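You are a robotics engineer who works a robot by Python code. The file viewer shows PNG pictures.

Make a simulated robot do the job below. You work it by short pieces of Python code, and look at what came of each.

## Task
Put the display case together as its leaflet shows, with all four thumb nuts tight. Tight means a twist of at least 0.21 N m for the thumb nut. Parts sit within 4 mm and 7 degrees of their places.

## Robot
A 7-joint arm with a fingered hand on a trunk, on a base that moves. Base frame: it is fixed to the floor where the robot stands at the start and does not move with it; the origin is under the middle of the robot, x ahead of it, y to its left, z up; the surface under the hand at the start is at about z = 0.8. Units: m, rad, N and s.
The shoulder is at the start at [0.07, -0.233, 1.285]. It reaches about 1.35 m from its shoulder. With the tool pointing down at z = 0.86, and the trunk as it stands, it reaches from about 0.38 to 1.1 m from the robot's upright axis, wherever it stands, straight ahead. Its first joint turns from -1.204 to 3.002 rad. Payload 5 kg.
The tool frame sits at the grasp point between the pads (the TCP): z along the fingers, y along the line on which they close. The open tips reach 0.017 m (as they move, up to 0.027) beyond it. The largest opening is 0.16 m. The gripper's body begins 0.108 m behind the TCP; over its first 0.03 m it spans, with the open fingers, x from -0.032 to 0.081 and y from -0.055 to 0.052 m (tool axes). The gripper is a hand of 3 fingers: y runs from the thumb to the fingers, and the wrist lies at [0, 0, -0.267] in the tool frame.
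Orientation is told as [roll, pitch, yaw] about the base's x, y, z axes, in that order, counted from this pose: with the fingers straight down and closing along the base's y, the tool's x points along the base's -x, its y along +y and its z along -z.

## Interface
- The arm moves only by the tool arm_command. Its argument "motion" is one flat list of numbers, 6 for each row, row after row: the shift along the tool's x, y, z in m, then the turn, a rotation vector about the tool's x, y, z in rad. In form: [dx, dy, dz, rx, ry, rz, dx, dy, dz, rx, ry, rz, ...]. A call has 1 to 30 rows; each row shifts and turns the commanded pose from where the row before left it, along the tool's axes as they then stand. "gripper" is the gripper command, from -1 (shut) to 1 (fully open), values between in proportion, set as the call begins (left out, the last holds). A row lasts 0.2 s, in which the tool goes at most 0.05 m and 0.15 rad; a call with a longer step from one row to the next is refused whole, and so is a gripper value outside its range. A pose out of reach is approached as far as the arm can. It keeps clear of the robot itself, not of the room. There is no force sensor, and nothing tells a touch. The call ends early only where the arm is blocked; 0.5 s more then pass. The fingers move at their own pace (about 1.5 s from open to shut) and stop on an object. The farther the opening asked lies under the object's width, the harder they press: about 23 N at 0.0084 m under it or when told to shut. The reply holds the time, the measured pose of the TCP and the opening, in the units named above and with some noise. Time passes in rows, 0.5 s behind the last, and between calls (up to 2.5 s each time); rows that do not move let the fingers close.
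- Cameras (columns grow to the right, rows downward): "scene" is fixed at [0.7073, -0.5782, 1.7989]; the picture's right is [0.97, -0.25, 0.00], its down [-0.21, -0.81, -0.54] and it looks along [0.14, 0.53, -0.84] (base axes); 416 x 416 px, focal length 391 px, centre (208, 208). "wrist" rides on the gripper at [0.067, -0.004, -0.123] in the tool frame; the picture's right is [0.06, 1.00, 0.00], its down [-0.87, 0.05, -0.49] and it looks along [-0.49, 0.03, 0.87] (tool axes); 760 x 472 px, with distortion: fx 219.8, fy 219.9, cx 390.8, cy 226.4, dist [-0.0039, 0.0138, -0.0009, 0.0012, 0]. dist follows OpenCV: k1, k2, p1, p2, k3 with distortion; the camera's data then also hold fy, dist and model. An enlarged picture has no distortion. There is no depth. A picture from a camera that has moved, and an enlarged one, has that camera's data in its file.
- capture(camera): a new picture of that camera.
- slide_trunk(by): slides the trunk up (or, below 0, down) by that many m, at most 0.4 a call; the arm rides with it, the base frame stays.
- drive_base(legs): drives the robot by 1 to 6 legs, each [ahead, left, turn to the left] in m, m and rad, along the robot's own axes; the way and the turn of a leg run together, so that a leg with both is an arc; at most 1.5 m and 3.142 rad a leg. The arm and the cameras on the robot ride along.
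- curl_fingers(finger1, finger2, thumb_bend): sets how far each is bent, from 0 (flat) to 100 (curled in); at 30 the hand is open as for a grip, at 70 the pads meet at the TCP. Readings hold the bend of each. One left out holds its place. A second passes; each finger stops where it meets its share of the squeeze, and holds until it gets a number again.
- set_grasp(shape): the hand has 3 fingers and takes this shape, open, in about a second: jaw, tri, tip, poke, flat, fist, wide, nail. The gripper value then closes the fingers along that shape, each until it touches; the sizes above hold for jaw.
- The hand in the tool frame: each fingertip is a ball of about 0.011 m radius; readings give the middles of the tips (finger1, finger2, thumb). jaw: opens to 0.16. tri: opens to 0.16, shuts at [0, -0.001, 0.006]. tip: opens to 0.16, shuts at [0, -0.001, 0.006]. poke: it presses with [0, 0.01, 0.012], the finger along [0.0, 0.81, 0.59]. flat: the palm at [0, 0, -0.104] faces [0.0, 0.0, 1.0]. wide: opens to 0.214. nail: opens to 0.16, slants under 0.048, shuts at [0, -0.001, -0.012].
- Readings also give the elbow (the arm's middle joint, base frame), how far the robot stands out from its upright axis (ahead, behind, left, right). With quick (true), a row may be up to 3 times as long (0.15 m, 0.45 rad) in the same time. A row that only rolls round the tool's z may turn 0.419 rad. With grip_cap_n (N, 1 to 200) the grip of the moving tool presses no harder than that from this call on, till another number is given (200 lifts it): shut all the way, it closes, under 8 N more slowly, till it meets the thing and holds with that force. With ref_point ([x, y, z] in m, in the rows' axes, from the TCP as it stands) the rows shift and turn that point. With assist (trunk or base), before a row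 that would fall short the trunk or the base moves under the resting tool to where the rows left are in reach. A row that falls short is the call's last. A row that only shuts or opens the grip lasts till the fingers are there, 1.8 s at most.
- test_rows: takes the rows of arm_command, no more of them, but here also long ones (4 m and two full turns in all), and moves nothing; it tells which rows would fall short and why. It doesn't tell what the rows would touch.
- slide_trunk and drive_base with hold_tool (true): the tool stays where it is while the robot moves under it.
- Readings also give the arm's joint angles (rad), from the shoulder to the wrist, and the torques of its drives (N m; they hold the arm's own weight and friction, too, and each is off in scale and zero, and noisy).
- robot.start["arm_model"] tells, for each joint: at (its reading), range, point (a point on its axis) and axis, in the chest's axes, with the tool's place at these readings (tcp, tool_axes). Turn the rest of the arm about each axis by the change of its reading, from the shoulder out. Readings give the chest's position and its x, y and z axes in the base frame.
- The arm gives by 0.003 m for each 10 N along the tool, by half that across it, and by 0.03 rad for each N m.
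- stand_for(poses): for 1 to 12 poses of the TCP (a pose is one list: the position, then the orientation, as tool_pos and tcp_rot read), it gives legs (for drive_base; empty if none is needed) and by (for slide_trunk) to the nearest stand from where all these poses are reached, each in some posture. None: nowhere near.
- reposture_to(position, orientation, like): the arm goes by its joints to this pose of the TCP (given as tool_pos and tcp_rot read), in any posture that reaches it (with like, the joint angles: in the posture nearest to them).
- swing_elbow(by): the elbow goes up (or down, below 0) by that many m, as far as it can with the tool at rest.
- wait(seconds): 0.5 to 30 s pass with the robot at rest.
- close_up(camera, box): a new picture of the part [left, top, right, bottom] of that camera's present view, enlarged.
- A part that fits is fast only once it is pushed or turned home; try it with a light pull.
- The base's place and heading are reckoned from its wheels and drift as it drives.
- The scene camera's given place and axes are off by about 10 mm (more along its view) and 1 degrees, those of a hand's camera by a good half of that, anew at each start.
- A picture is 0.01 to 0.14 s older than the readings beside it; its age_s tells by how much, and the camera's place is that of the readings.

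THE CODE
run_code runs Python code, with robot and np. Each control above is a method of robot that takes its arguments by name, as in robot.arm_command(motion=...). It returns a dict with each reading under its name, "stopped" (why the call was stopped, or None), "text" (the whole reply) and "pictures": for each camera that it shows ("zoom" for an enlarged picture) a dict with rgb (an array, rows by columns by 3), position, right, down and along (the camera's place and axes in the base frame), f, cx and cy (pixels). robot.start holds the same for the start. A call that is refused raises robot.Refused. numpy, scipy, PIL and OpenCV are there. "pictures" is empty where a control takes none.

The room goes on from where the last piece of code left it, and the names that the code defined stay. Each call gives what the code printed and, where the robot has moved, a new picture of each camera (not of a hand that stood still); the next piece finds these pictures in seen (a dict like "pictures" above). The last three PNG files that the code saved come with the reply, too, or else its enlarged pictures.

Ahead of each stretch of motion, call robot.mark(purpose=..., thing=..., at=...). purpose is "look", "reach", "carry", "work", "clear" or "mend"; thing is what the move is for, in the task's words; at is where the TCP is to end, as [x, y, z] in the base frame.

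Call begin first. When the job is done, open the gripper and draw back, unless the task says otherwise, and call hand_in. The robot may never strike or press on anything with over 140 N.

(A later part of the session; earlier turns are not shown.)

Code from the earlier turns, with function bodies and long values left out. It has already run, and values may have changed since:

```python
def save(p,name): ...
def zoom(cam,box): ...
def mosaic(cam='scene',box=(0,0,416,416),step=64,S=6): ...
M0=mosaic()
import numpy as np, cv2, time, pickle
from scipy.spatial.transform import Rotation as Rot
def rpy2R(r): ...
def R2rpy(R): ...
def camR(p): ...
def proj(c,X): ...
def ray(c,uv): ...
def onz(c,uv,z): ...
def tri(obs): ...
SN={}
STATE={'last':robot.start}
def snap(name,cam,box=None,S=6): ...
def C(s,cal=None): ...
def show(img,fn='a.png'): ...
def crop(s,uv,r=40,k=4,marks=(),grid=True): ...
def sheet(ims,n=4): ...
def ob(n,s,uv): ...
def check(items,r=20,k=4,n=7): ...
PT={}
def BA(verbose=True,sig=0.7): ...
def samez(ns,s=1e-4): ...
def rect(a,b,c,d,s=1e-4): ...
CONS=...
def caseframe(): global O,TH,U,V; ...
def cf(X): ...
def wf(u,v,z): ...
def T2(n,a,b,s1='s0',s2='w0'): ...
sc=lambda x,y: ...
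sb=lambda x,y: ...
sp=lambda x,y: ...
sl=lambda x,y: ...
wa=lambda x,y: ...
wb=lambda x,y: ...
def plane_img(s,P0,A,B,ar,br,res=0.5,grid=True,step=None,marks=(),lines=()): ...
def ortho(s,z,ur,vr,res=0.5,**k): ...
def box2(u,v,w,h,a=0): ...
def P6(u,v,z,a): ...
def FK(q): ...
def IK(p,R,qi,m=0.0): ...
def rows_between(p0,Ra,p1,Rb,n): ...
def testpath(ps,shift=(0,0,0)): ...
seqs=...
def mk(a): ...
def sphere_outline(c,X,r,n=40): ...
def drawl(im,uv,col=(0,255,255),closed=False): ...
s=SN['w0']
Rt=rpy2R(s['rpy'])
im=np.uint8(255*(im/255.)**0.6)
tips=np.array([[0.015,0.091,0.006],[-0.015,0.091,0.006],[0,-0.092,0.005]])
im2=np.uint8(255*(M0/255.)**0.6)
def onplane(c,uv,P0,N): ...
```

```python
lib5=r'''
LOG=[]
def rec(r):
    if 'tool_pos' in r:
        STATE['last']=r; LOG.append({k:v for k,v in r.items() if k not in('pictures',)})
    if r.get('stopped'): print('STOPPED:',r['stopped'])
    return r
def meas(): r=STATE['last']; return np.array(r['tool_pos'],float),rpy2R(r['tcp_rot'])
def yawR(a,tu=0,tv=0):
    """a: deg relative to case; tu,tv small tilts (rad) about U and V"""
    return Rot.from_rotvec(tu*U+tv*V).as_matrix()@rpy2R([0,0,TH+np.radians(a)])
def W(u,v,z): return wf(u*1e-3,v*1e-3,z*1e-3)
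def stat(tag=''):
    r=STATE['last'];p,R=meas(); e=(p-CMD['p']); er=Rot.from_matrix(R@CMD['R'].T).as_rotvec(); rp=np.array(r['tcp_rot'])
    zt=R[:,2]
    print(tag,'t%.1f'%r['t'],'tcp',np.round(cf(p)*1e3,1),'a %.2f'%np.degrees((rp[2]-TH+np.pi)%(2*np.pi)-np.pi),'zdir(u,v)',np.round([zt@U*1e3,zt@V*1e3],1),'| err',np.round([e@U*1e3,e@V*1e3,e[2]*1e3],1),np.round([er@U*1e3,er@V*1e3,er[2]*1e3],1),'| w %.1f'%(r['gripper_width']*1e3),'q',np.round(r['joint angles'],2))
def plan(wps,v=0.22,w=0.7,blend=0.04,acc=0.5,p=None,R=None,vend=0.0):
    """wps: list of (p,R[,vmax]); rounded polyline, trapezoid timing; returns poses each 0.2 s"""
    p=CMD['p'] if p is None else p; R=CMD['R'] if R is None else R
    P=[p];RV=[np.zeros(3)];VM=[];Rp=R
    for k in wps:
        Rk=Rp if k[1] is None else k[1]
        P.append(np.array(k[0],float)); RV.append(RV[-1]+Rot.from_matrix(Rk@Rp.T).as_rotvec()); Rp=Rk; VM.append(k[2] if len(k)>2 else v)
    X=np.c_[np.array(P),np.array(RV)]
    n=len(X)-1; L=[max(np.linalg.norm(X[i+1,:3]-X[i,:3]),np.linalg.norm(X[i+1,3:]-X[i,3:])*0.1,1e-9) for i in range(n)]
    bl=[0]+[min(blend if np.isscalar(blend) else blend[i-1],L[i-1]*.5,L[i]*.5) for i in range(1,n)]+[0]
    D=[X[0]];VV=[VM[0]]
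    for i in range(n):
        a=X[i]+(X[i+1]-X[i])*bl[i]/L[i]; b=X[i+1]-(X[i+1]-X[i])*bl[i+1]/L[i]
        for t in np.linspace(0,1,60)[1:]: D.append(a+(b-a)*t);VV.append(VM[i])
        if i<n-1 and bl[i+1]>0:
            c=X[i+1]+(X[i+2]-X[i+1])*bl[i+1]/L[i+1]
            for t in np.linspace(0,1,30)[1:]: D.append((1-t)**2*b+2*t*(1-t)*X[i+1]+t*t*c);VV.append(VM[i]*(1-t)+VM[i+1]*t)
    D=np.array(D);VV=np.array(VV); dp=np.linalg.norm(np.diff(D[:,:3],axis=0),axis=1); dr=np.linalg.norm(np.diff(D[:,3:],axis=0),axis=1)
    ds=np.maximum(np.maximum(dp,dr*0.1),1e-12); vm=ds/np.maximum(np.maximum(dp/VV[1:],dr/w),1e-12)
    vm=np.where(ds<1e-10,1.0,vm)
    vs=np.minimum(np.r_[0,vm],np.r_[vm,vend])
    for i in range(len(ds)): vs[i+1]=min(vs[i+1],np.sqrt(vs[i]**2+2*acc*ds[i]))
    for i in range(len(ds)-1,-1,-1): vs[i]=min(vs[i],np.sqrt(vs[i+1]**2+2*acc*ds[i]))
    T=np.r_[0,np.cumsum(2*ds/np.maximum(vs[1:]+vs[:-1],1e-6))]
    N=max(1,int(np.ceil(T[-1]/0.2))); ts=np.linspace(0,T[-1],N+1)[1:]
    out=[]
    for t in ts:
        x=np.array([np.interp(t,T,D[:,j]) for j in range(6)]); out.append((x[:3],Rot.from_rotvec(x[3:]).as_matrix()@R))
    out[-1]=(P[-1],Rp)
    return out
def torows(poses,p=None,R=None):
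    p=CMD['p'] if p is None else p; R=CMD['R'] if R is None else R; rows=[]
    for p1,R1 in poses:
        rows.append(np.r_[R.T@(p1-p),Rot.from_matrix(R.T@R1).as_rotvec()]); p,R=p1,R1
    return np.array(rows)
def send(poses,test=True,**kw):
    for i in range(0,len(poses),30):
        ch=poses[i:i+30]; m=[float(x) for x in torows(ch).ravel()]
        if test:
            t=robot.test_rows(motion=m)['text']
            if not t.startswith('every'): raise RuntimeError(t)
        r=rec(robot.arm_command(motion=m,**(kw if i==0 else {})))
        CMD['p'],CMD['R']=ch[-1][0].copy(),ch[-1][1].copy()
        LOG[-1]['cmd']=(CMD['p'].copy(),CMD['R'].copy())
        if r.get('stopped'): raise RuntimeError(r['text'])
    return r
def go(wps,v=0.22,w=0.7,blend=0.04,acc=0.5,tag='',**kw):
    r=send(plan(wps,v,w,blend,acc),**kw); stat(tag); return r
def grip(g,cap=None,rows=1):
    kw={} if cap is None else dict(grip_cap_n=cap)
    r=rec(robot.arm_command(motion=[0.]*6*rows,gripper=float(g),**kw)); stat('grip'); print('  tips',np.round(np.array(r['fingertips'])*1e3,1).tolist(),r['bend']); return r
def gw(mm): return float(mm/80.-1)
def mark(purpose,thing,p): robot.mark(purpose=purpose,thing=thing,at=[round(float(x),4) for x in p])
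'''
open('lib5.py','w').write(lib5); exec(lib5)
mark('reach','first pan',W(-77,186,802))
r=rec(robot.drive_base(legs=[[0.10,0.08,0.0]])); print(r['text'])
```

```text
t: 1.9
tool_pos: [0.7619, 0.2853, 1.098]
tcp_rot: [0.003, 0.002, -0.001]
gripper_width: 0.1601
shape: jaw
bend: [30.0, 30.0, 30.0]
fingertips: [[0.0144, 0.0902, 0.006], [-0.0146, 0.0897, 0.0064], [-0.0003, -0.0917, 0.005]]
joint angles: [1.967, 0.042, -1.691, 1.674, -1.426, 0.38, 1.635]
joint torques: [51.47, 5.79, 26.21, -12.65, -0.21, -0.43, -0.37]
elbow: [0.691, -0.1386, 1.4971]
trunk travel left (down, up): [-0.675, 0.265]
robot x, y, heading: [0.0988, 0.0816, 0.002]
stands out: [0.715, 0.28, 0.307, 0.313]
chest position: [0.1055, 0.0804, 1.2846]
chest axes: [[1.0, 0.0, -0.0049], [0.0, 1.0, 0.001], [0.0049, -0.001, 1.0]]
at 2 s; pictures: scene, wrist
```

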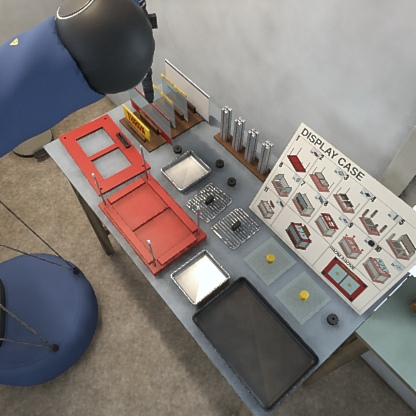

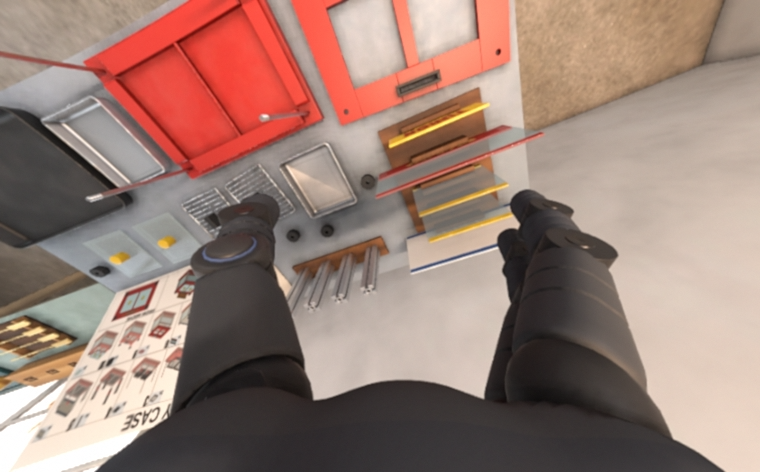

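```python
lib6=r'''
RAD={'r':2.25,'h':3.8,'n':3.3,'p':3.4}
from scipy import ndimage as ndi
def findc(s,X,r,search=4.,res=0.1,N=np.array([0,0,1.])):
    R_=r+search+2.5
    im=plane_img(s,X,U,V,(-R_,R_),(-R_,R_),res,grid=False)
    g=cv2.GaussianBlur(np.log(im.astype(np.float32)+12),(0,0),1.5)
    gx=cv2.Sobel(g,cv2.CV_32F,1,0)/8; gy=cv2.Sobel(g,cv2.CV_32F,0,1)/8
    n=im.shape[0]; c=(n-1)/2; sc_=np.zeros((n,n),np.float32)
    for t in np.linspace(0,2*np.pi,48,endpoint=False):
        m=np.sqrt(np.sqrt(((gx*np.cos(t)+gy*np.sin(t))**2).sum(-1)))
        M=np.float32([[1,0,-r/res*np.cos(t)],[0,1,-r/res*np.sin(t)]]); sc_+=cv2.warpAffine(m,M,(n,n))
    yy,xx=np.mgrid[:n,:n]; sc_[np.hypot(xx-c,yy-c)>search/res]=0
    j,i=np.unravel_index(sc_.argmax(),sc_.shape)
    def pk(a,b,d): return 0.5*(a-d)/(a-2*b+d) if a>0 and d>0 else 0
    x=i+pk(sc_[j,i-1],sc_[j,i],sc_[j,i+1]); y=j+pk(sc_[j-1,i],sc_[j,i],sc_[j+1,i])
    du,dv=-R_+x*res,R_-y*res
    Y=X+(du*U+dv*V)*1e-3
    im=np.uint8(255*(im/255.)**0.7); cv2.circle(im,(int(x*16),int(y*16)),int(r/res*16),(0,255,255),1,cv2.LINE_AA,4)
    return Y,im,sc_.max()/48,(du,dv)
CAND={}
def detect(s,names,search=4.,size=130,fn='a.png',n=10):
    ims=[];CAND[s]={};S=SN[s];h,w=S['img'].shape[:2]
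    for nm in names:
        uv=proj(C(S),PT[nm]); 
        if not(15<uv[0]<w-15 and 15<uv[1]<h-15) or (PT[nm]-C(S)['pos'])@C(S)['R'][:,2]<0: continue
        Y,im,q,d=findc(S,PT[nm],RAD.get(nm,RAD.get(nm[0])),search)
        CAND[s][nm]=proj(C(S),Y); im=cv2.resize(im,(size,size),interpolation=cv2.INTER_AREA)
        cv2.putText(im,'%s %.1f %.1f'%(nm,d[0],d[1]),(2,11),0,0.4,(0,255,0),1,cv2.LINE_AA); ims.append(im)
    o=sheet(ims,n)
    if fn: show(o,fn)
    return o
def accept(s,skip=()):
    for nm,uv in CAND[s].items():
        if nm not in skip: ob(nm,s,uv)
'''
open('lib6.py','w').write(lib6); exec(lib6)
w1=snap('w1','wrist',(60,0,570,330),S=5)
FE=list(PT)
a=detect('w0',FE,2,fn=None,n=8); b=detect('s0',FE,2,fn=None,n=8); c=detect('w1',FE,6,fn=None,n=8)
show(np.vstack([a,b,c]))
```

```text
at 2 s; pictures: a.png
```

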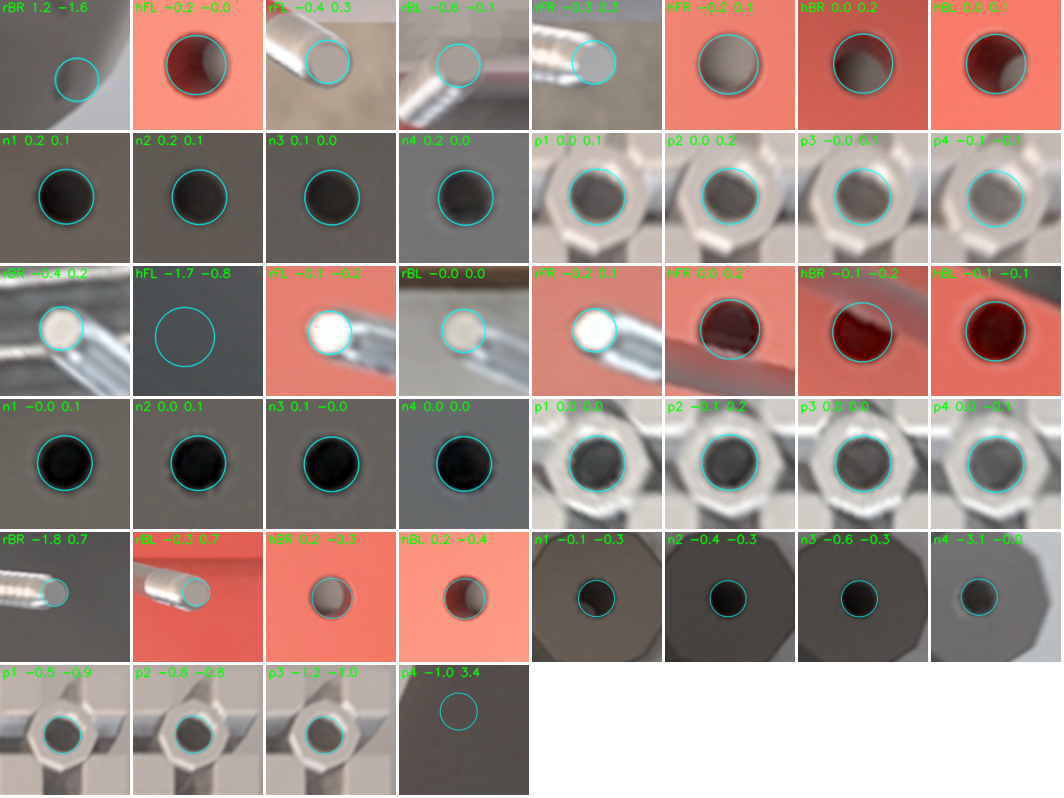

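```python
RAD.update(r=2.15,h=3.55,n=3.25,p=3.4)
detect('w0',FE,1.5,fn=None);accept('w0',['rBR']); detect('s0',FE,1.5,fn=None);accept('s0',['hFL']); detect('w1',FE,4,fn=None); accept('w1',['p4'])
SN['w0']['loose']=np.array([5,5,3,1,1,4])
CONS.append(lambda P:np.array([np.linalg.norm(P['rFL']-P['rBL'])-.15,np.linalg.norm(P['rFL']-P['rFR'])-.25])/1e-4)
sd=BA(); caseframe(); print(O,np.degrees(TH),PT['rFL'])
CMD={'p':meas()[0],'R':rpy2R([0,0,0])}
pA=W(-77.5,186,960)
mark('reach','first pan',W(-77.5,186,802))
r=go([(W(-160,200,1060),yawR(35)),(pA,yawR(90))],gripper=gw(150),blend=0.06)
print(r['fingertips'])
```

```text
cost 16.6 n 130 72
scene [  2.6436   2.6301   7.4651 -26.2709  10.7182  -4.1963] sd [6.6 5.1 6.8 1.7 3.9 5.8]
wrist [ 0.5039 -0.1427 -2.3317 -3.9856 -0.5413  4.5331] sd [4.6 4.6 7.2 2.2 3.5 5.9]
s0 n 15 rms 0.42 worst hBR 1.0 []
w0 n 15 rms 0.79 worst hBL 1.8 [-0.4  0.   0.8  1.   0.6 -0.6]
w1 n 11 rms 0.49 worst hBR 1.1 [ 0.  -0.  -0.1 -1.1 -0.6  0.1]
[0.7026 0.0024 0.    ] 25.092886382191764 [0.5817 0.0838 0.9661]
 t6.3 tcp [-79.5 186.4 960.7] a 89.84 zdir(u,v) [-0. -5.] | err [-2.   0.4  0.7] [-5.   0.  -2.7] | w 147.9 q [ 2.05  0.13 -2.17  1.74 -0.97  0.38 -0.43]
[[0.015, 0.0857, 0.0055], [-0.0152, 0.0852, 0.006], [0.0003, -0.088, 0.0054]]
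at 6 s; pictures: scene, wrist
```

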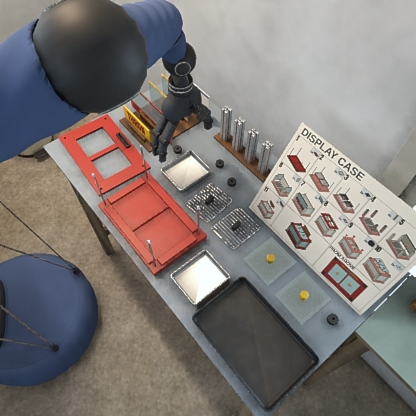

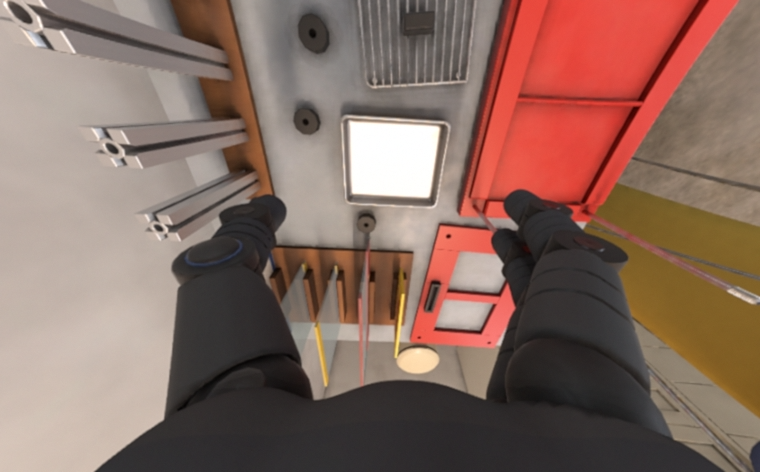

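```python
w2=snap('w2','wrist',(10,0,760,360),S=4)
detect('w2',FE,9,n=8)
s1=snap('s1','scene',(50,100,250,290))
```

```text
at 6 s; pictures: a.png
```

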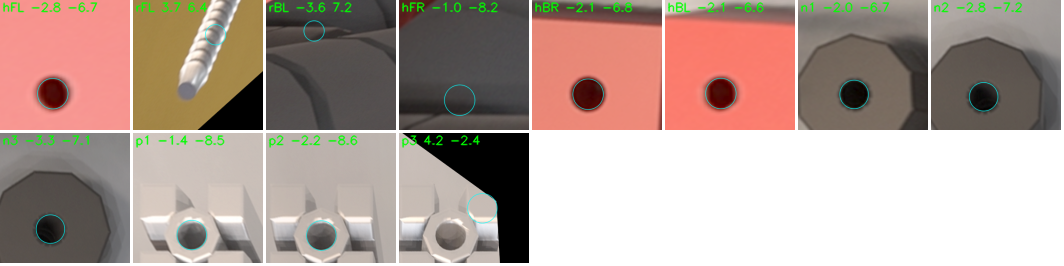

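```python
accept('w2',['rFL','rBL','hFR','p3']); BA(False); caseframe()
a=detect('w2',FE,2,fn=None,n=8); accept('w2',['rBL','hFR']); b=detect('s1',['hFL','hBL'],2,fn=None); 
SN['s1']['box'],ob('hFL','s0',CAND['s1']['hFL']+[300,600])
sd=BA(); caseframe(); print(O,np.degrees(TH),PT['rFL'],sd['rFL'],PT['n1'])
dz=PT['rFL'][2]*1e3-966.4
show(a,'a.png')
show(sheet([ortho(s,815+dz,(-150,-5),(110,260),0.25,lines=[box2(-77.5,186,106.5,123)]) for s in ('s0','w2')],2),'b.png')
```

```text
cost 21.1 n 158 78
scene [  1.1935   3.3345   5.1978 -27.4695   9.278   -3.4285] sd [5.3 3.8 5.5 1.4 3.5 5.4]
wrist [-1.0674 -1.9659 -5.0649 -2.2384 -1.6383  4.0128] sd [1.  3.2 5.7 1.2 3.3 5.6]
s0 n 16 rms 0.34 worst hBR 0.9 []
w0 n 15 rms 0.89 worst hBL 2.0 [-0.4 -0.4  1.1  1.1  1.1 -0.3]
w2 n 10 rms 0.30 worst hBR 0.8 [-0.   0.2 -0.5 -0.6 -1.1 -0.3]
w1 n 11 rms 0.57 worst hBR 1.3 [ 0.  -0.2  0.3 -0.5 -0.   0.4]
[0.6992 0.0004 0.    ] 25.094280389152114 [0.5782 0.0818 0.9672] [0.0011 0.0017 0.0065] [0.8291 0.2434 0.8107]
at 6 s; pictures: a.png, b.png
```

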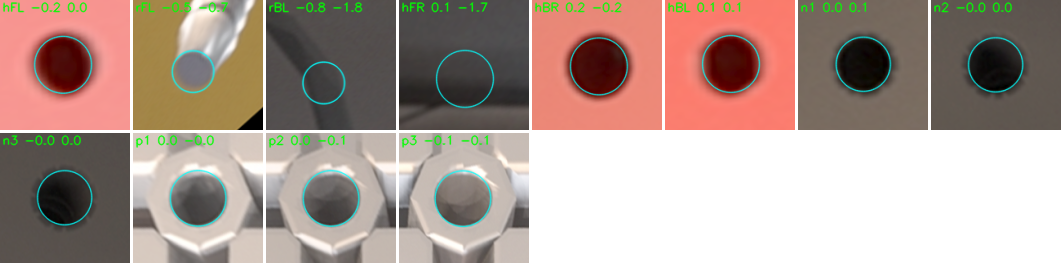

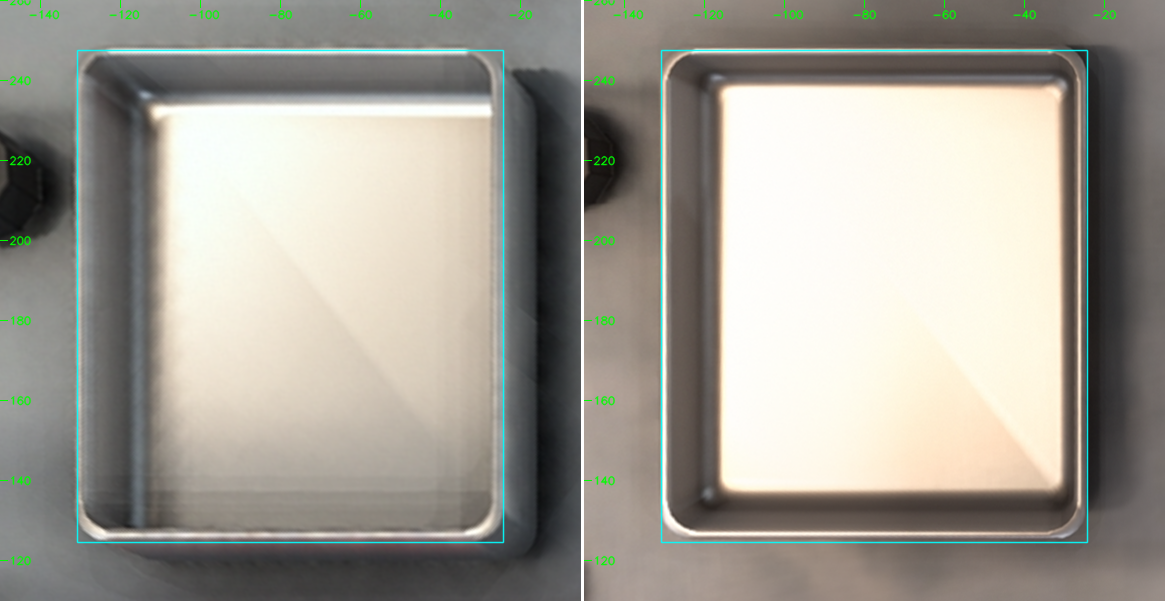

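```python
def toolpose(s):
    """best estimate of the tool pose at wrist snap s"""
    s=SN[s]; Rt=rpy2R(s['rpy']); d=s.get('d',np.zeros(6))
    dR=s['R0']@Rot.from_rotvec(d[3:]).as_matrix()@s['R0'].T
    return s['pos0']+s['R0']@d[:3]+dR@(s['tcp']-s['pos0']),dR@Rt
def tipsheet(sw,ss,tips,r=150,k=1.3):
    p,Rt=toolpose(sw); ims=[]
    for s in (sw,ss):
        if s is None: continue
        im=np.uint8(255*(SN[s]['img']/255.)**0.55)
        for t in tips: drawl(im,sphere_outline(C(s),p+Rt@t,0.011))
        for t in ((tips[0]+tips[1])/2,tips[2]):
            uv=proj(C(s),p+Rt@t); rr=r if s==sw else r//2; kk=200/rr
            ims.append(cv2.warpAffine(im,np.array([[kk,0,-kk*(uv[0]-rr)],[0,kk,-kk*(uv[1]-rr)]]),(400,400),flags=cv2.INTER_CUBIC))
    return sheet(ims,4)
tips2=np.array([[0.015,0.0855,0.0057],[-0.015,0.0855,0.0057],[0,-0.0875,0.0053]])
show(np.vstack([tipsheet('w2','s1',tips2,170),tipsheet('w0','s0',tips,200)]))
```

```text
at 6 s; pictures: a.png
```

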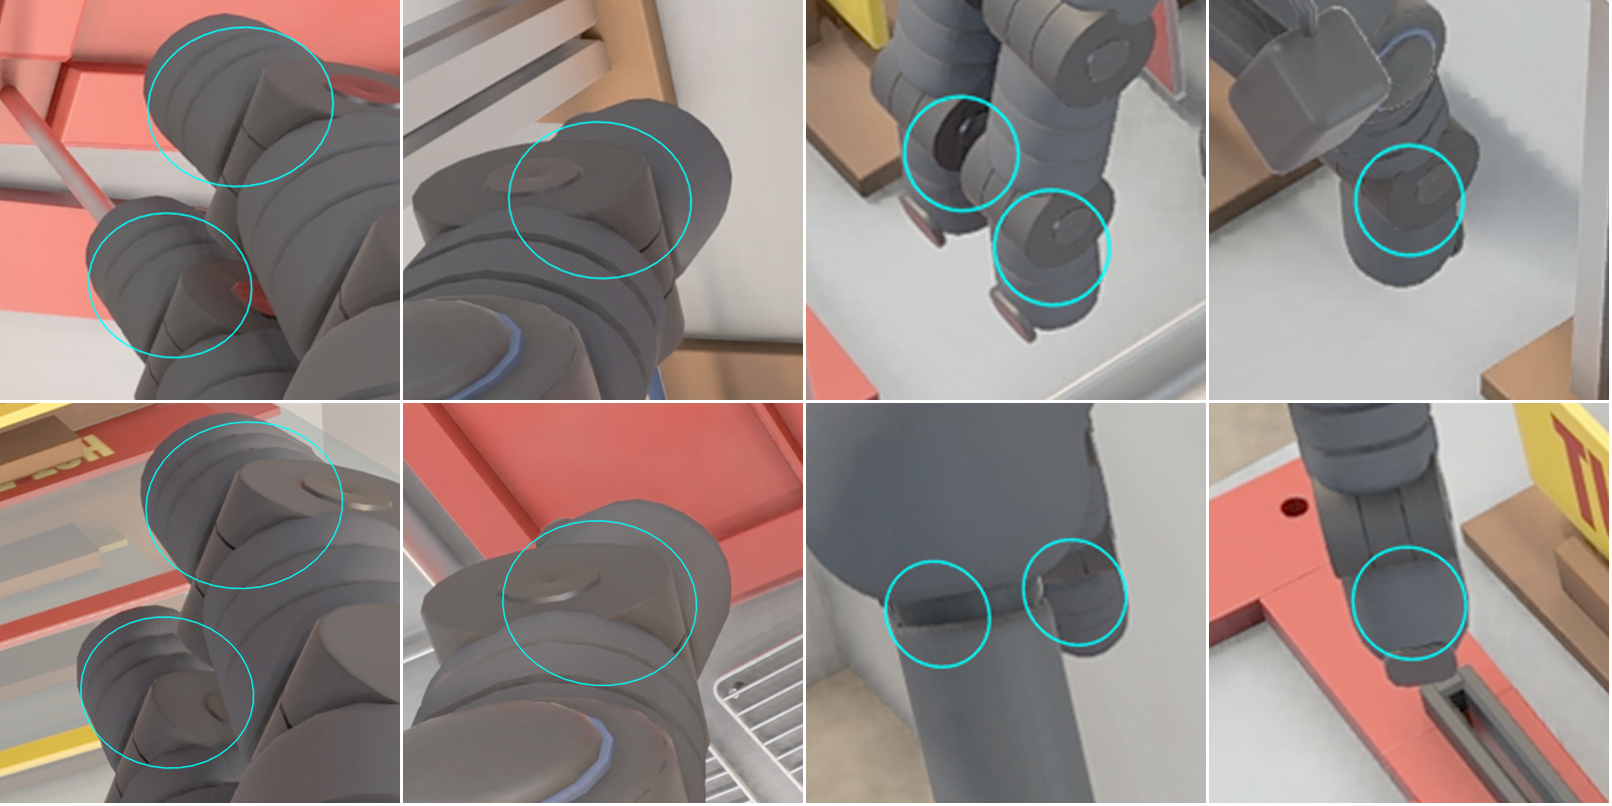

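```python
TIPOBS=[]
def addtip(s,sw,t,duv,sig):
    p,Rt=toolpose(sw); TIPOBS.append((s,sw,np.array(t),proj(C(s),p+Rt@np.array(t))+duv,sig))
for t,d in zip(tips2,[(-5,-13),(-2,-16),(40,-23)]): addtip('w2','w2',t,np.array(d)/1.176,14)
for t,d in zip(tips,[(-5,-9),(-4,-11),(35,-21)]): addtip('w0','w0',t,np.array(d)/1.,18)
for t,d in zip(tips2,[(-7,25),(-7,25),(-12,32)]): addtip('s1','w2',t,np.array(d)/2.353,4)
def tipcon(P):
    r=[]
    for s,sw,t,uv,sig in TIPOBS:
        p,Rt=toolpose(sw); r.append((proj(C(s),p+Rt@t)-uv)/sig)
    return np.concatenate(r)
CONS.append(tipcon)
sd=BA(); caseframe(); print(O,np.degrees(TH),PT['rFL'],sd['rFL'],PT['n1'],PT['hBR'],PT['p1']); print(np.round(tipcon(PT),1))
T2('leaf corner',sl(44,548),wa(1176,1128));T2('plate BL',sc(393,137),wa(1547,645));T2('Lrail fi',sc(167,318),wa(1272,246));T2('pstand FL',sp(182,321),wb(409,1356));T2('back R bot',sb(951,441),wb(527,1362))
```

```text
cost 25.2 n 176 78
scene [  6.8182  -0.4371   0.1728 -27.4175   5.9094  -9.2368] sd [4.1 1.6 1.6 1.4 2.8 4.1]
wrist [ -2.4757   0.748  -10.6053  -2.4392   1.3627  -1.8402] sd [0.8 0.6 1.1 1.1 2.6 4.3]
s0 n 16 rms 0.35 worst hBR 0.9 []
w0 n 15 rms 0.88 worst hBL 1.9 [-0.8  0.3  1.5  1.   1.5 -0.3]
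w2 n 10 rms 0.30 worst hBR 0.8 [ 0.2  0.1 -0.6 -0.3 -0.7 -0.3]
w1 n 11 rms 0.57 worst hBR 1.3 [ 0.2 -0.1  0.4 -0.7  0.4  0.4]
[ 0.701  -0.0006  0.    ] 25.482348917769244 [0.5796 0.0799 0.9733] [0.0009 0.0013 0.0013] [0.8293 0.2432 0.8169] [0.7102 0.2052 0.8101] [0.9931 0.2581 0.9386]
[-0.7  0.  -0.7 -0.1 -0.7  0.1 -0.8 -0.2 -0.7 -0.4 -0.2 -0.   0.3 -0.5  0.4 -0.5  0.9 -0.8]
leaf corner [143.1 253.9 804.1] [0.98, 0.98]
plate BL [-140.2   90.8  821.3] [0.14, 0.14]
Lrail fi [-114.6  -60.4  829.2] [0.3, 0.3]
pstand FL [-137.4  350.9  804.7] [0.09, 0.09]
back R bot [-191.7  373.3  808.7] [0.1, 0.1]
at 6 s; pictures: none, as the robot has not moved
```

```python
def corr(pt,Rt,rot=True):
    """commanded pose that should give the measured pose (pt,Rt), from the present error"""
    p,R=meas(); return pt-(p-CMD['p']), (CMD['R']@R.T@Rt if rot else Rt)
stat()
p,R=corr(W(-77.8,186.3,858),yawR(90),False)
r=go([(p,R)],v=0.15,gripper=gw(135)); print(r['fingertips'])
w3=snap('w3','wrist',(100,0,700,300),S=3)
a=detect('w3',FE,3,n=8)
show(ortho('w3',822,(-150,-5),(80,290),0.3,lines=[box2(-77.8,186.3,106,123.5)]),'b.png')
```

```text
t6.3 tcp [-80.3 189.6 960.7] a 89.45 zdir(u,v) [-0. -5.] | err [-2.   0.4  0.7] [-5.   0.  -2.7] | w 147.9 q [ 2.05  0.13 -2.17  1.74 -0.97  0.38 -0.43]
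 t7.7 tcp [-78.2 185.4 856.3] a 89.97 zdir(u,v) [-6.  1.] | err [-2.4 -0.5 -1. ] [ 1.   6.  -0.6] | w 130.2 q [ 1.93  0.11 -2.24  1.72 -0.9   0.26 -0.44]
[[0.0151, 0.0767, 0.0054], [-0.0155, 0.0781, 0.0059], [0.0003, -0.0788, 0.0046]]
at 8 s; pictures: scene, wrist, a.png, b.png
```

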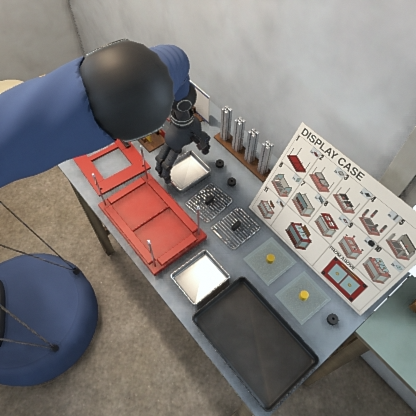

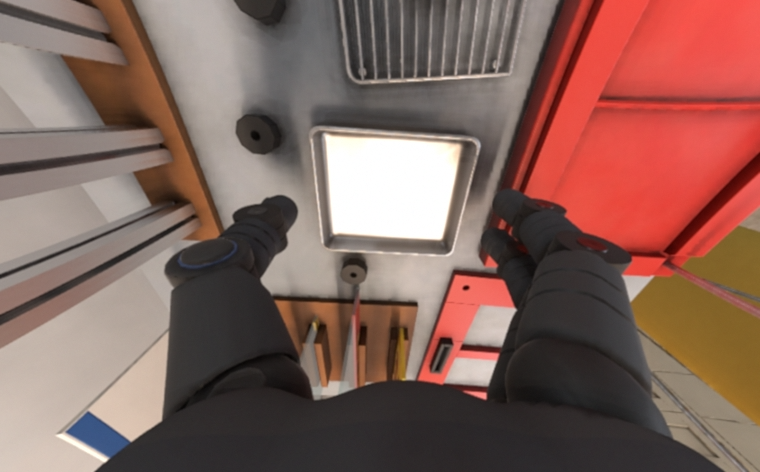

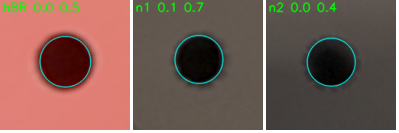

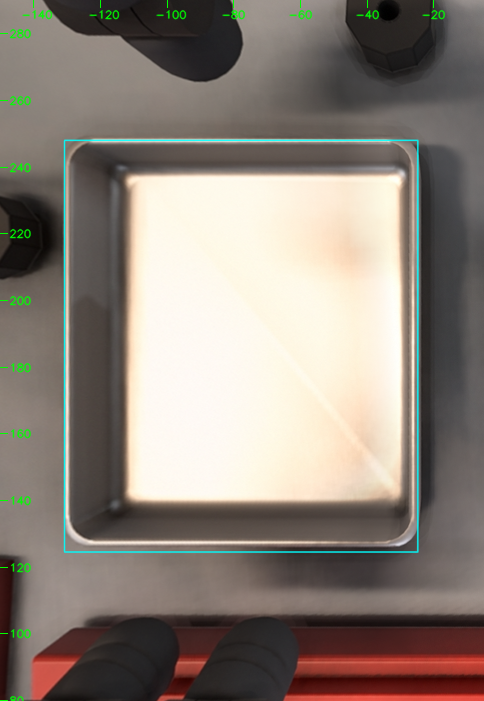

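```python
accept('w3')
p,R=corr(W(-77.8,186.3,823.5),yawR(90),False)
r=go([(p,R)],v=0.08)
r=grip(gw(100),cap=15); print(r['joint torques'])
```

```text
t8.8 tcp [-77.5 186.9 825.8] a 89.97 zdir(u,v) [-4.  1.] | err [-2.   0.1  1.3] [ 1.   4.  -0.5] | w 134.5 q [ 1.86  0.12 -2.21  1.7  -0.94  0.21 -0.46]
grip t9.8 tcp [-77.1 187.1 826. ] a 89.97 zdir(u,v) [-4.  3.] | err [-1.7  0.3  1.5] [ 3.   4.  -0.6] | w 119.3 q [ 1.86  0.12 -2.21  1.7  -0.94  0.21 -0.46]
  tips [[14.6, 68.9, 6.7], [-14.7, 69.0, 7.2], [-0.2, -72.1, 5.5]] [41.0, 41.0, 40.0]
[54.11, 1.03, 22.54, -9.97, -0.44, -0.06, -0.25]
at 10 s; pictures: scene, wrist
```

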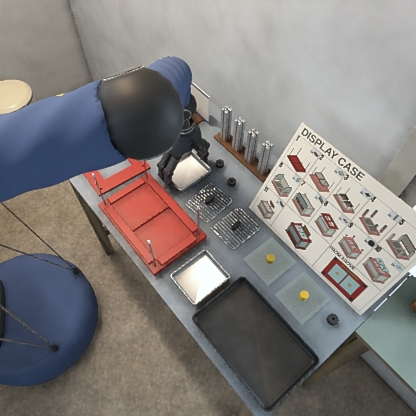

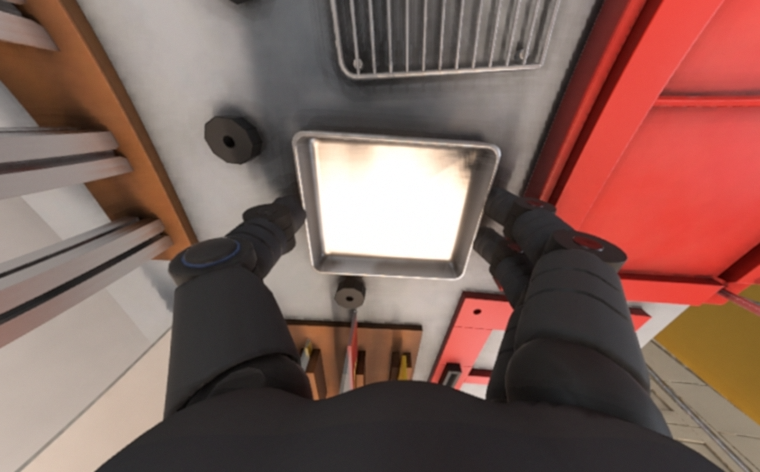

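```python
w4=snap('w4','wrist',(200,100,580,330),S=3); detect('w4',FE,3,fn=None); print({k:v for k,v in CAND['w4'].items()})
mark('carry','first pan',W(-58.2,0,846))
e=meas()[0]-CMD['p']; e[2]=0
r=go([(W(-77,187,880)-e,None,0.1),(W(-52,150,885)-e,None),(W(-58.2,0,885)-e,None),(W(-58.2,0,866)-e,None,0.08)],v=0.18,blend=0.025)
w5=snap('w5','wrist',(100,0,700,330),S=3)
z=meas()[0][2]*1e3-4
show(sheet([ortho('w4',822,(-150,-5),(100,275),0.3,lines=[box2(-77.8,186.3,106,123.5)]),ortho('w5',z,(-130,15),(-87,88),0.3,lines=[box2(-58.2,0,106,123.5)]),ortho('w5',828.5,(-130,15),(-87,88),0.3,lines=[box2(-58.2,0,112.5,128)])],3),'b.png')
```

```text
{'hBR': array([831.0735, 635.1124]), 'n1': array([447.7195, 597.0779]), 'n2': array([ 86.6876, 126.1902])}
 t12.2 tcp [-60.3   0.3 866.7] a 89.85 zdir(u,v) [-4. -4.] | err [-3.7  0.7  0.7] [-4.   4.  -2.5] | w 118.2 q [ 1.96  0.32 -2.19  2.17 -0.96  0.05 -0.26]
at 12 s; pictures: scene, wrist, b.png
```

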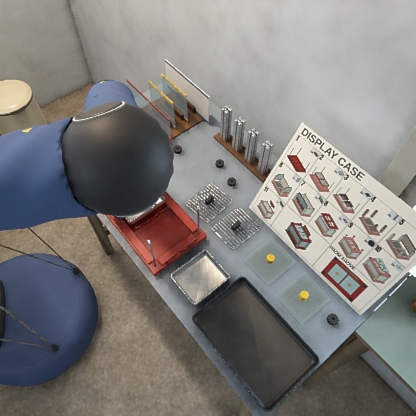

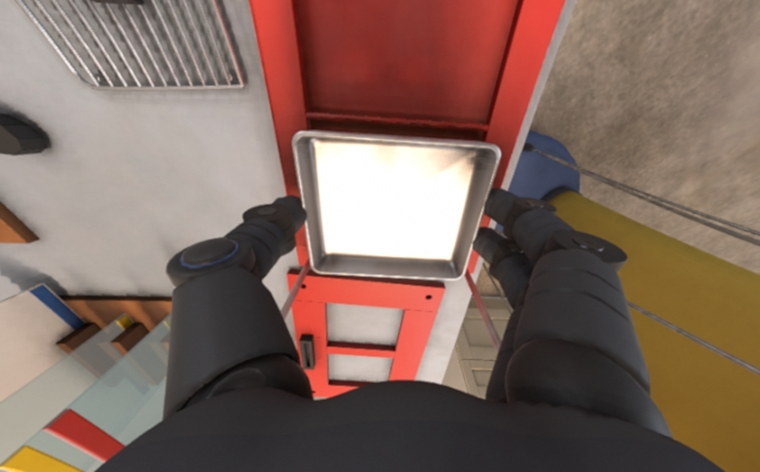

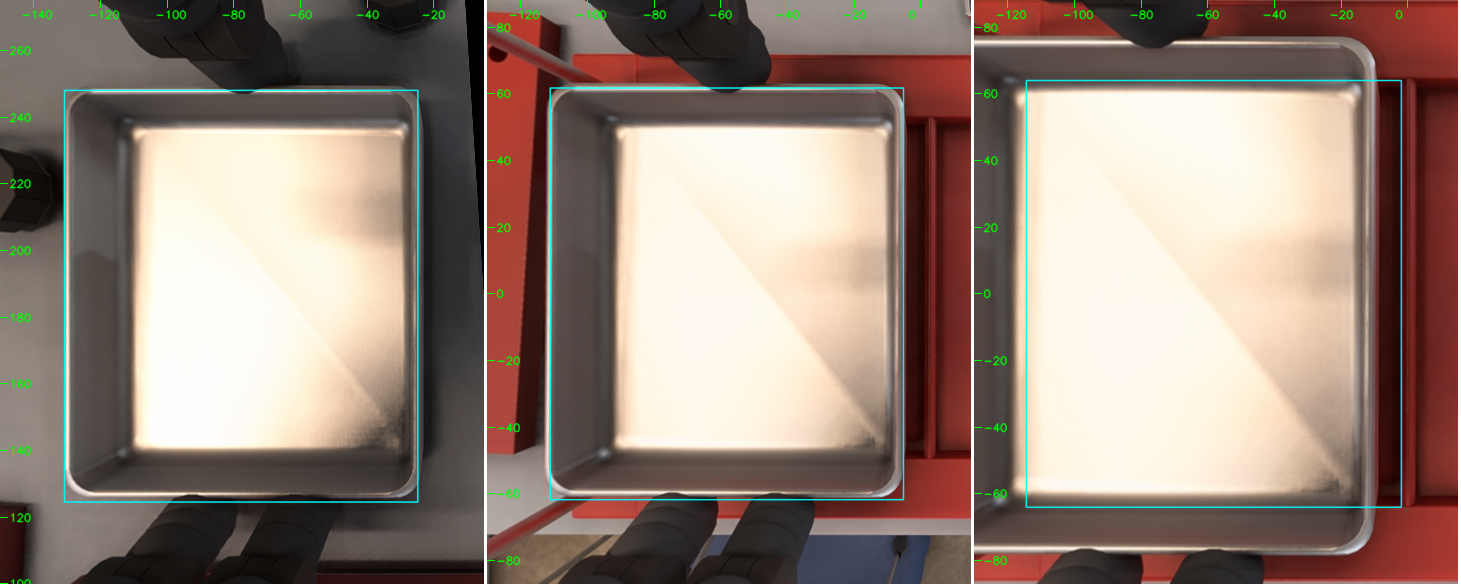

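```python
accept('w4')
detect('w5',FE,4,n=8)
```

```text
at 12 s; pictures: a.png
```

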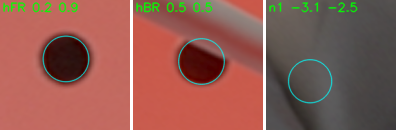

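```python
accept('w5',['n1'])
p,R=meas(); d=2.2e-3*U-0.3e-3*V
r=go([(CMD['p']+d+[0,0,-0.008],None),(CMD['p']+d+[0,0,0.8445-p[2]],None)],v=0.04,blend=0.005)
print(r['joint torques'])
```

```text
t13.1 tcp [-57.4  -0.7 846.4] a 89.85 zdir(u,v) [-4. -6.] | err [-3.1 -0.1  2.6] [-6.   4.  -2.5] | w 117.6 q [ 1.93  0.31 -2.21  2.15 -0.96  0.02 -0.28]
[44.95, -0.64, 19.46, -4.73, -0.54, -0.66, -0.48]
at 13 s; pictures: scene, wrist
```

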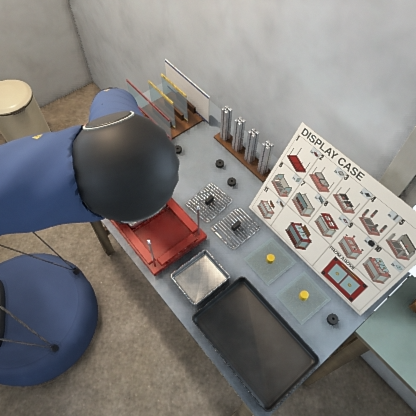

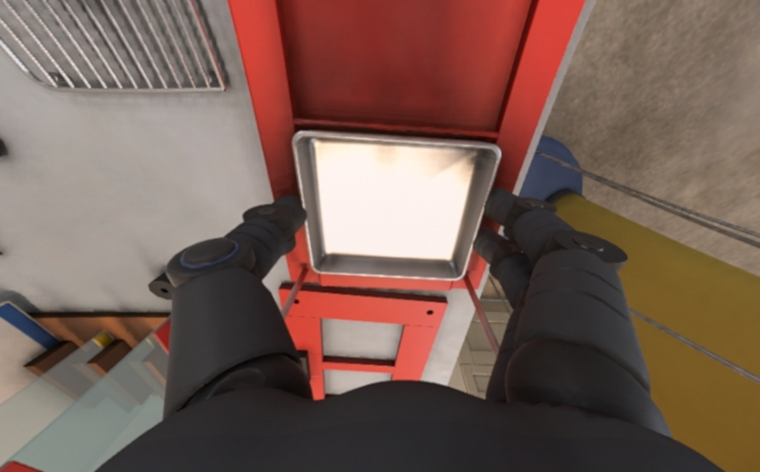

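```python
mark('clear','first pan',W(-57,0,1000))
r=rec(robot.arm_command(motion=[0.]*6,gripper=gw(137))); stat()
mark('reach','second pan',W(223.5,0.3,825))
e=meas()[0]-CMD['p']; e[2]=0
r=go([(W(-57,0,1025)-e,None),(W(223.5,0,1025)-e,None),(W(223.5,0,930)-e,None)],v=0.25,blend=0.06)
w6=snap('w6','wrist',(100,80,700,400),S=4)
detect('w6',FE,4,n=8)
```

```text
t14.6 tcp [-56.3  -1.1 845.5] a 89.85 zdir(u,v) [-4. -4.] | err [-2.  -0.5  1.7] [-4.   4.  -2.5] | w 139.6 q [ 1.92  0.31 -2.21  2.15 -0.96  0.01 -0.28]
 t17.7 tcp [223.1  -0.1 930.8] a 89.85 zdir(u,v) [-2. -4.] | err [-2.4 -0.6  0.8] [-4.   2.  -2.5] | w 136.0 q [ 2.05  0.75 -2.24  2.   -1.14  0.18 -0.85]
at 18 s; pictures: scene, wrist, a.png
```

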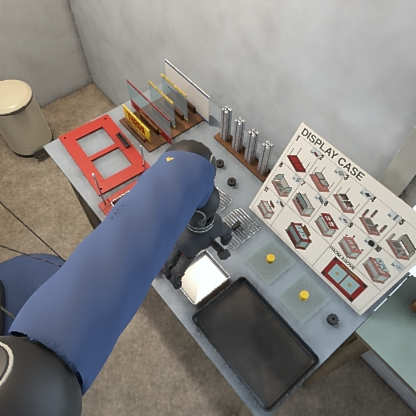

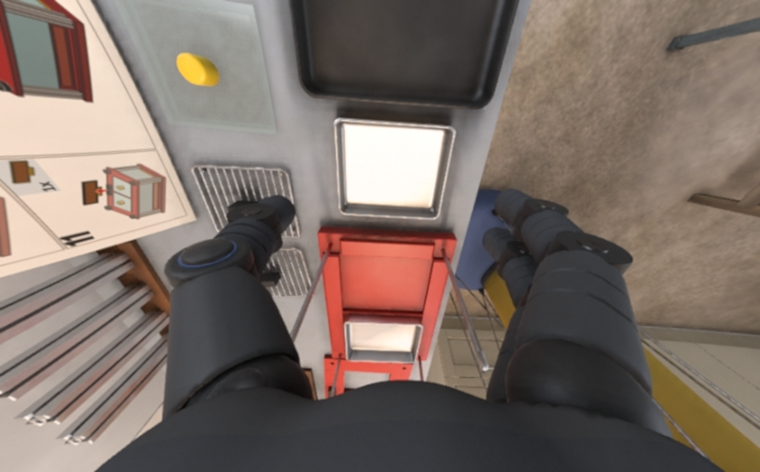

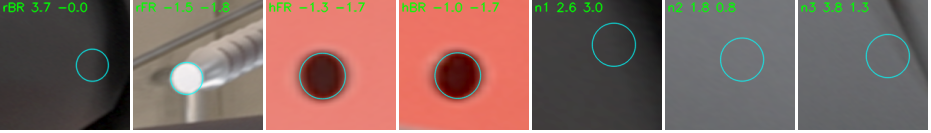

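```python
accept('w6',['rBR','n1','n2','n3'])
detect('w6',['p1','p2'],6,fn='c.png')
sd=BA(); caseframe(); print(O,np.degrees(TH),PT['rFL'],sd['rFL'])
show(sheet([ortho('s0',822,(160,290),(-75,75),0.3,lines=[box2(223.5,0.3,106,123.5)]),ortho('w6',822,(160,290),(-75,75),0.3,lines=[box2(223.5,0.3,106,123.5)]),ortho('w6',842.5,(-125,5),(-75,75),0.3,lines=[box2(-58.2,0,106,123.5)]),ortho('w6',828.5,(-5,145),(-100,100),0.4,lines=[box2(58.2,0,112.5,128)])],4),'b.png')
```

```text
Traceback (most recent call last):
  File "code29", line 2, in <module>
    detect('w6',['p1','p2'],6,fn='c.png')
    ~~~~~~^^^^^^^^^^^^^^^^^^^^^^^^^^^^^^^
ValueError: max() iterable argument is empty
at 18 s; pictures: none, as the robot has not moved
```

```python
sd=BA(); caseframe(); print(O,np.degrees(TH),PT['rFL'],sd['rFL'])
show(sheet([ortho('s0',822,(160,290),(-75,75),0.35,lines=[box2(223.5,0.3,106,123.5)]),ortho('w6',822,(160,290),(-75,75),0.35,lines=[box2(223.5,0.3,106,123.5)]),ortho('w6',842.5,(-125,5),(-75,75),0.35,lines=[box2(-58.2,0,106,123.5)]),ortho('w6',828.5,(-5,145),(-100,100),0.45,lines=[box2(58.2,0,112.5,128)])],4),'b.png')
```

```text
cost 30.0 n 222 102
scene [  3.5918  -0.3771   0.0468 -27.7214   8.2145  -5.8441] sd [1.9 1.5 1.5 1.2 1.4 1.8]
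wrist [ -1.9356   0.8612 -10.169   -2.4984  -0.7862   1.1877] sd [0.5 0.6 1.1 0.9 1.4 1.9]
s0 n 16 rms 0.34 worst hBR 0.9 []
w0 n 15 rms 0.90 worst hBL 1.9 [-0.4  0.1  1.3  0.9  1.5  0.1]
w2 n 10 rms 0.24 worst hBR 0.6 [ 0.1 -0.  -0.8  0.1 -0.7  0.2]
w1 n 11 rms 0.60 worst hBR 1.4 [ 0.2 -0.1  0.3 -0.9  0.5  0.7]
w6 n 3 rms 0.11 worst rFR 0.1 [-0.1 -0.2  0.1  0.3 -1.   0.2]
w5 n 2 rms 0.31 worst hBR 0.3 [ 0.3  0.2 -0.1 -0.9  1.  -0.8]
w3 n 3 rms 0.33 worst n1 0.5 [ 0.2 -0.1 -0.2  0.3  0.6  0. ]
w4 n 3 rms 0.36 worst hBR 0.5 [-0.3  0.2  0.3  0.  -0.8 -0.2]
[ 0.7003 -0.0001  0.    ] 25.249207103318234 [0.5792 0.081  0.9731] [0.0004 0.0007 0.0012]
at 18 s; pictures: b.png
```

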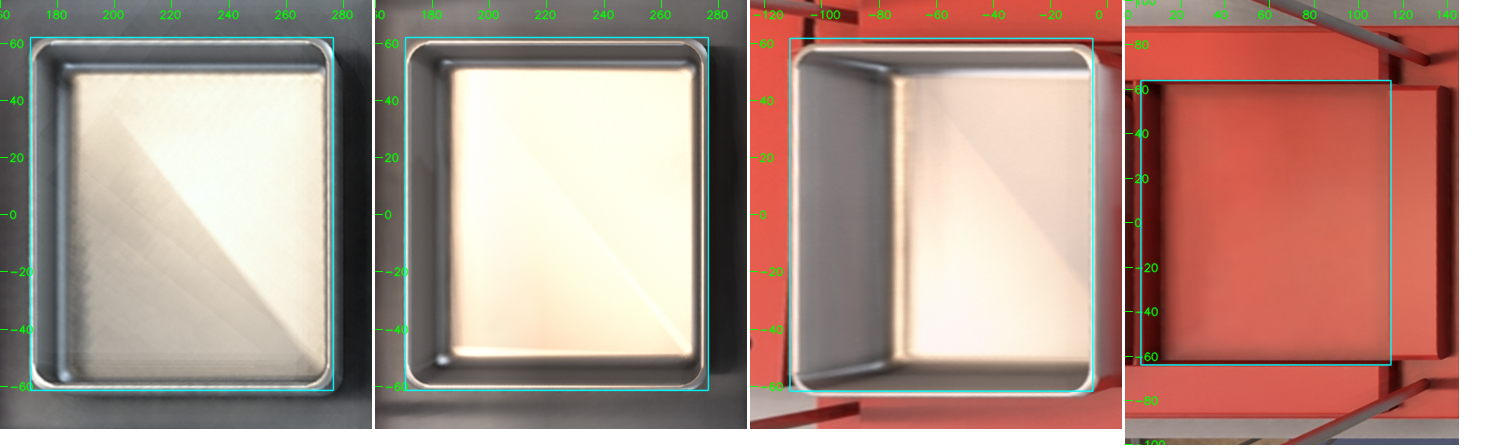

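```python
def bias(): return meas()[0]-CMD['p']
e=bias()
r=go([(W(223.3,-0.4,850)-e,None),(W(223.3,-0.4,825)-e,None,0.07)],v=0.18)
r=grip(gw(100),cap=15); zg=meas()[0][2]*1e3; off=cf(meas()[0])*1e3-[223.3,0.2,0]; print(off)
if 114<r['gripper_width']*1e3<123:
    mark('carry','second pan',W(58.2,0,846))
    e=bias()
    r=go([(W(223.3,0,1030)-e,None,0.2),(W(58.2,0,1030)-e,None),(W(58.2,0,866)-e,None,0.18)],v=0.22,blend=0.04)
    w7=snap('w7','wrist',(200,0,600,330),S=3)
    z=meas()[0][2]*1e3-(zg-822)
    show(sheet([ortho('w7',z,(-15,145),(-87,88),0.3,lines=[box2(58.2,0,106,123.5)]),ortho('w7',828.5,(70,150),(-100,100),0.3,lines=[box2(58.2,0,112.5,128)])],3),'b.png')
```

```text
t19.3 tcp [222.1  -0.1 822.6] a 90.09 zdir(u,v) [-4. -4.] | err [-3.6 -0.3 -1.6] [-4.   4.  -2.5] | w 136.0 q [ 1.85  0.76 -2.2   1.94 -1.1   0.03 -0.89]
grip t20.5 tcp [222.1   0.4 822.8] a 90.14 zdir(u,v) [-4. -0.] | err [-3.6  0.2 -1.4] [-0.   4.  -1.5] | w 116.2 q [ 1.85  0.76 -2.2   1.94 -1.09  0.03 -0.89]
  tips [[15.4, 68.0, 5.7], [-15.0, 68.2, 6.5], [0.0, -73.2, 4.6]] [41.0, 41.0, 40.0]
[ -1.2221   0.1927 822.8   ]
 t24.0 tcp [ 57.8   0.  868.6] a 90.14 zdir(u,v) [-3. -4.] | err [-4.   0.2  1.2] [-4.   3.  -1.5] | w 116.2 q [ 1.87  0.57 -2.11  2.12 -1.13  0.03 -0.53]
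at 24 s; pictures: scene, wrist, b.png
```

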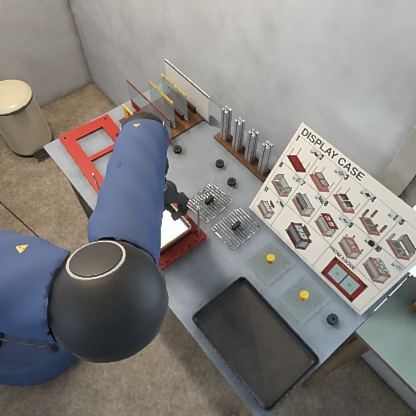

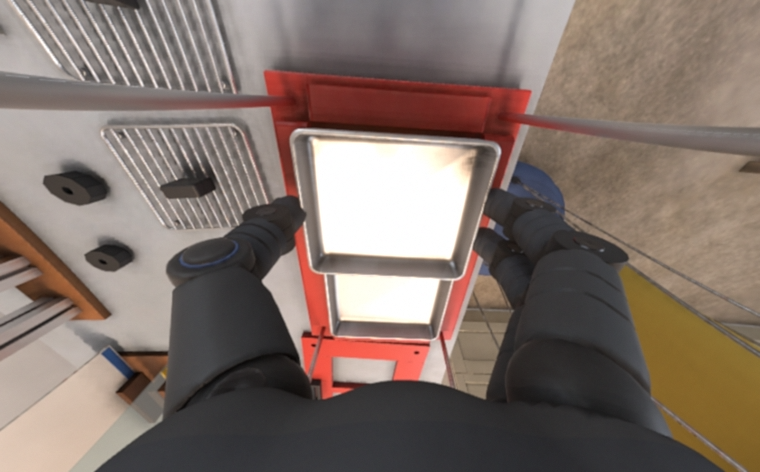

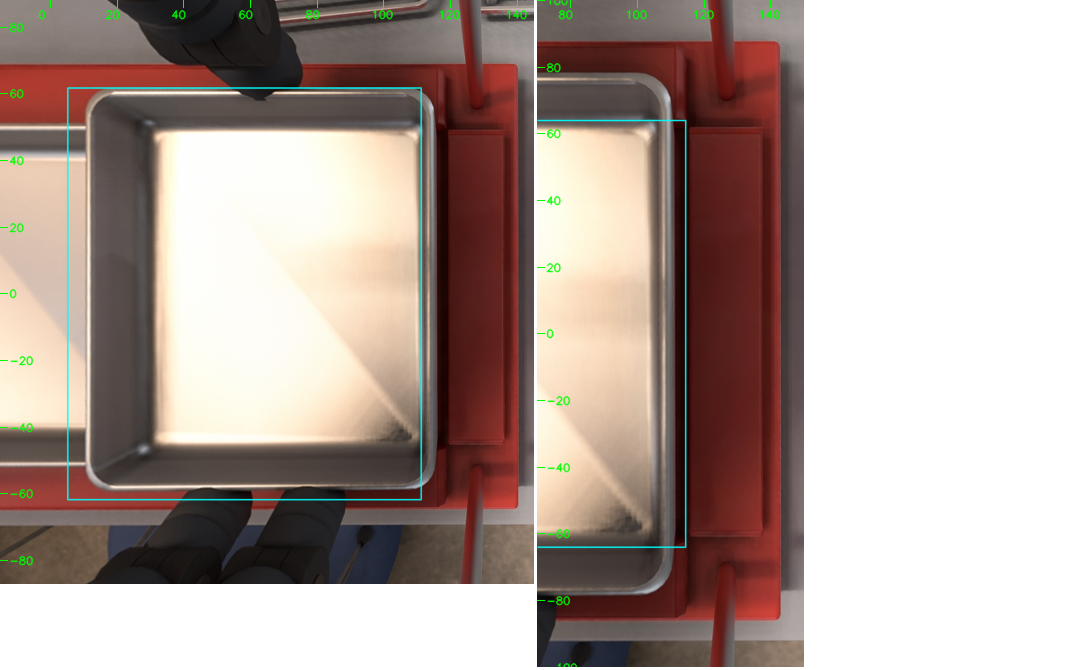

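```python
for n in ['w0','w1','w2','w3','w4','w5','w6','w7']:
    s=SN[n]; Rt=rpy2R(s['rpy']); print(n,np.round(Rt.T@(s['pos0']-s['tcp'])*1e3,2),np.round(Rot.from_matrix((rpy2R(SN['w0']['rpy']).T@SN['w0']['R0']).T@Rt.T@s['R0']).as_rotvec()*1e3,1))
print(r['pictures']['wrist']['position'],r['pictures']['wrist']['age_s'],seen['wrist']['position'],seen['wrist']['age_s'],SN['w7']['pos0'])
for l in LOG:
    q=np.array(l['joint angles']); p,R,_,_=FK(q); Rc=np.array(l['chest axes']).T; pw=np.array(l['chest position'])+Rc@p
    print(l['t'],l['robot x, y, heading'],l['chest position'],np.round(Rc[:,2],4),np.round(cf(np.array(l['tool_pos']))*1e3-cf(pw)*1e3,1),l['trunk travel left (down, up)'])
detect('w7',FE,4,n=8)
```

```text
w0 [  67.04   -3.14 -123.47] [ 0. -0.  0.]
w1 [  66.64   -4.1  -122.28] [ 3.  -0.4 -0.4]
w2 [  66.79   -2.86 -121.52] [ 2.3 -0.1  0.2]
w3 [  67.52   -4.85 -123.3 ] [2.6 1.6 2.5]
w4 [  66.69   -3.06 -121.86] [ 1.  -1.   0.9]
w5 [  68.36   -3.54 -122.19] [ 2.4 -1.3  1.6]
w6 [  65.8    -2.53 -123.34] [2.4 1.5 0.3]
w7 [  69.38   -3.72 -120.82] [ 1.4 -0.1 -0.4]
Traceback (most recent call last):
  File "code32", line 3, in <module>
    print(r['pictures']['wrist']['position'],r['pictures']['wrist']['age_s'],seen['wrist']['position'],seen['wrist']['age_s'],SN['w7']['pos0'])
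          ~~~~~~~~~~~~~^^^^^^^^^
KeyError: 'wrist'
at 24 s; pictures: none, as the robot has not moved
```

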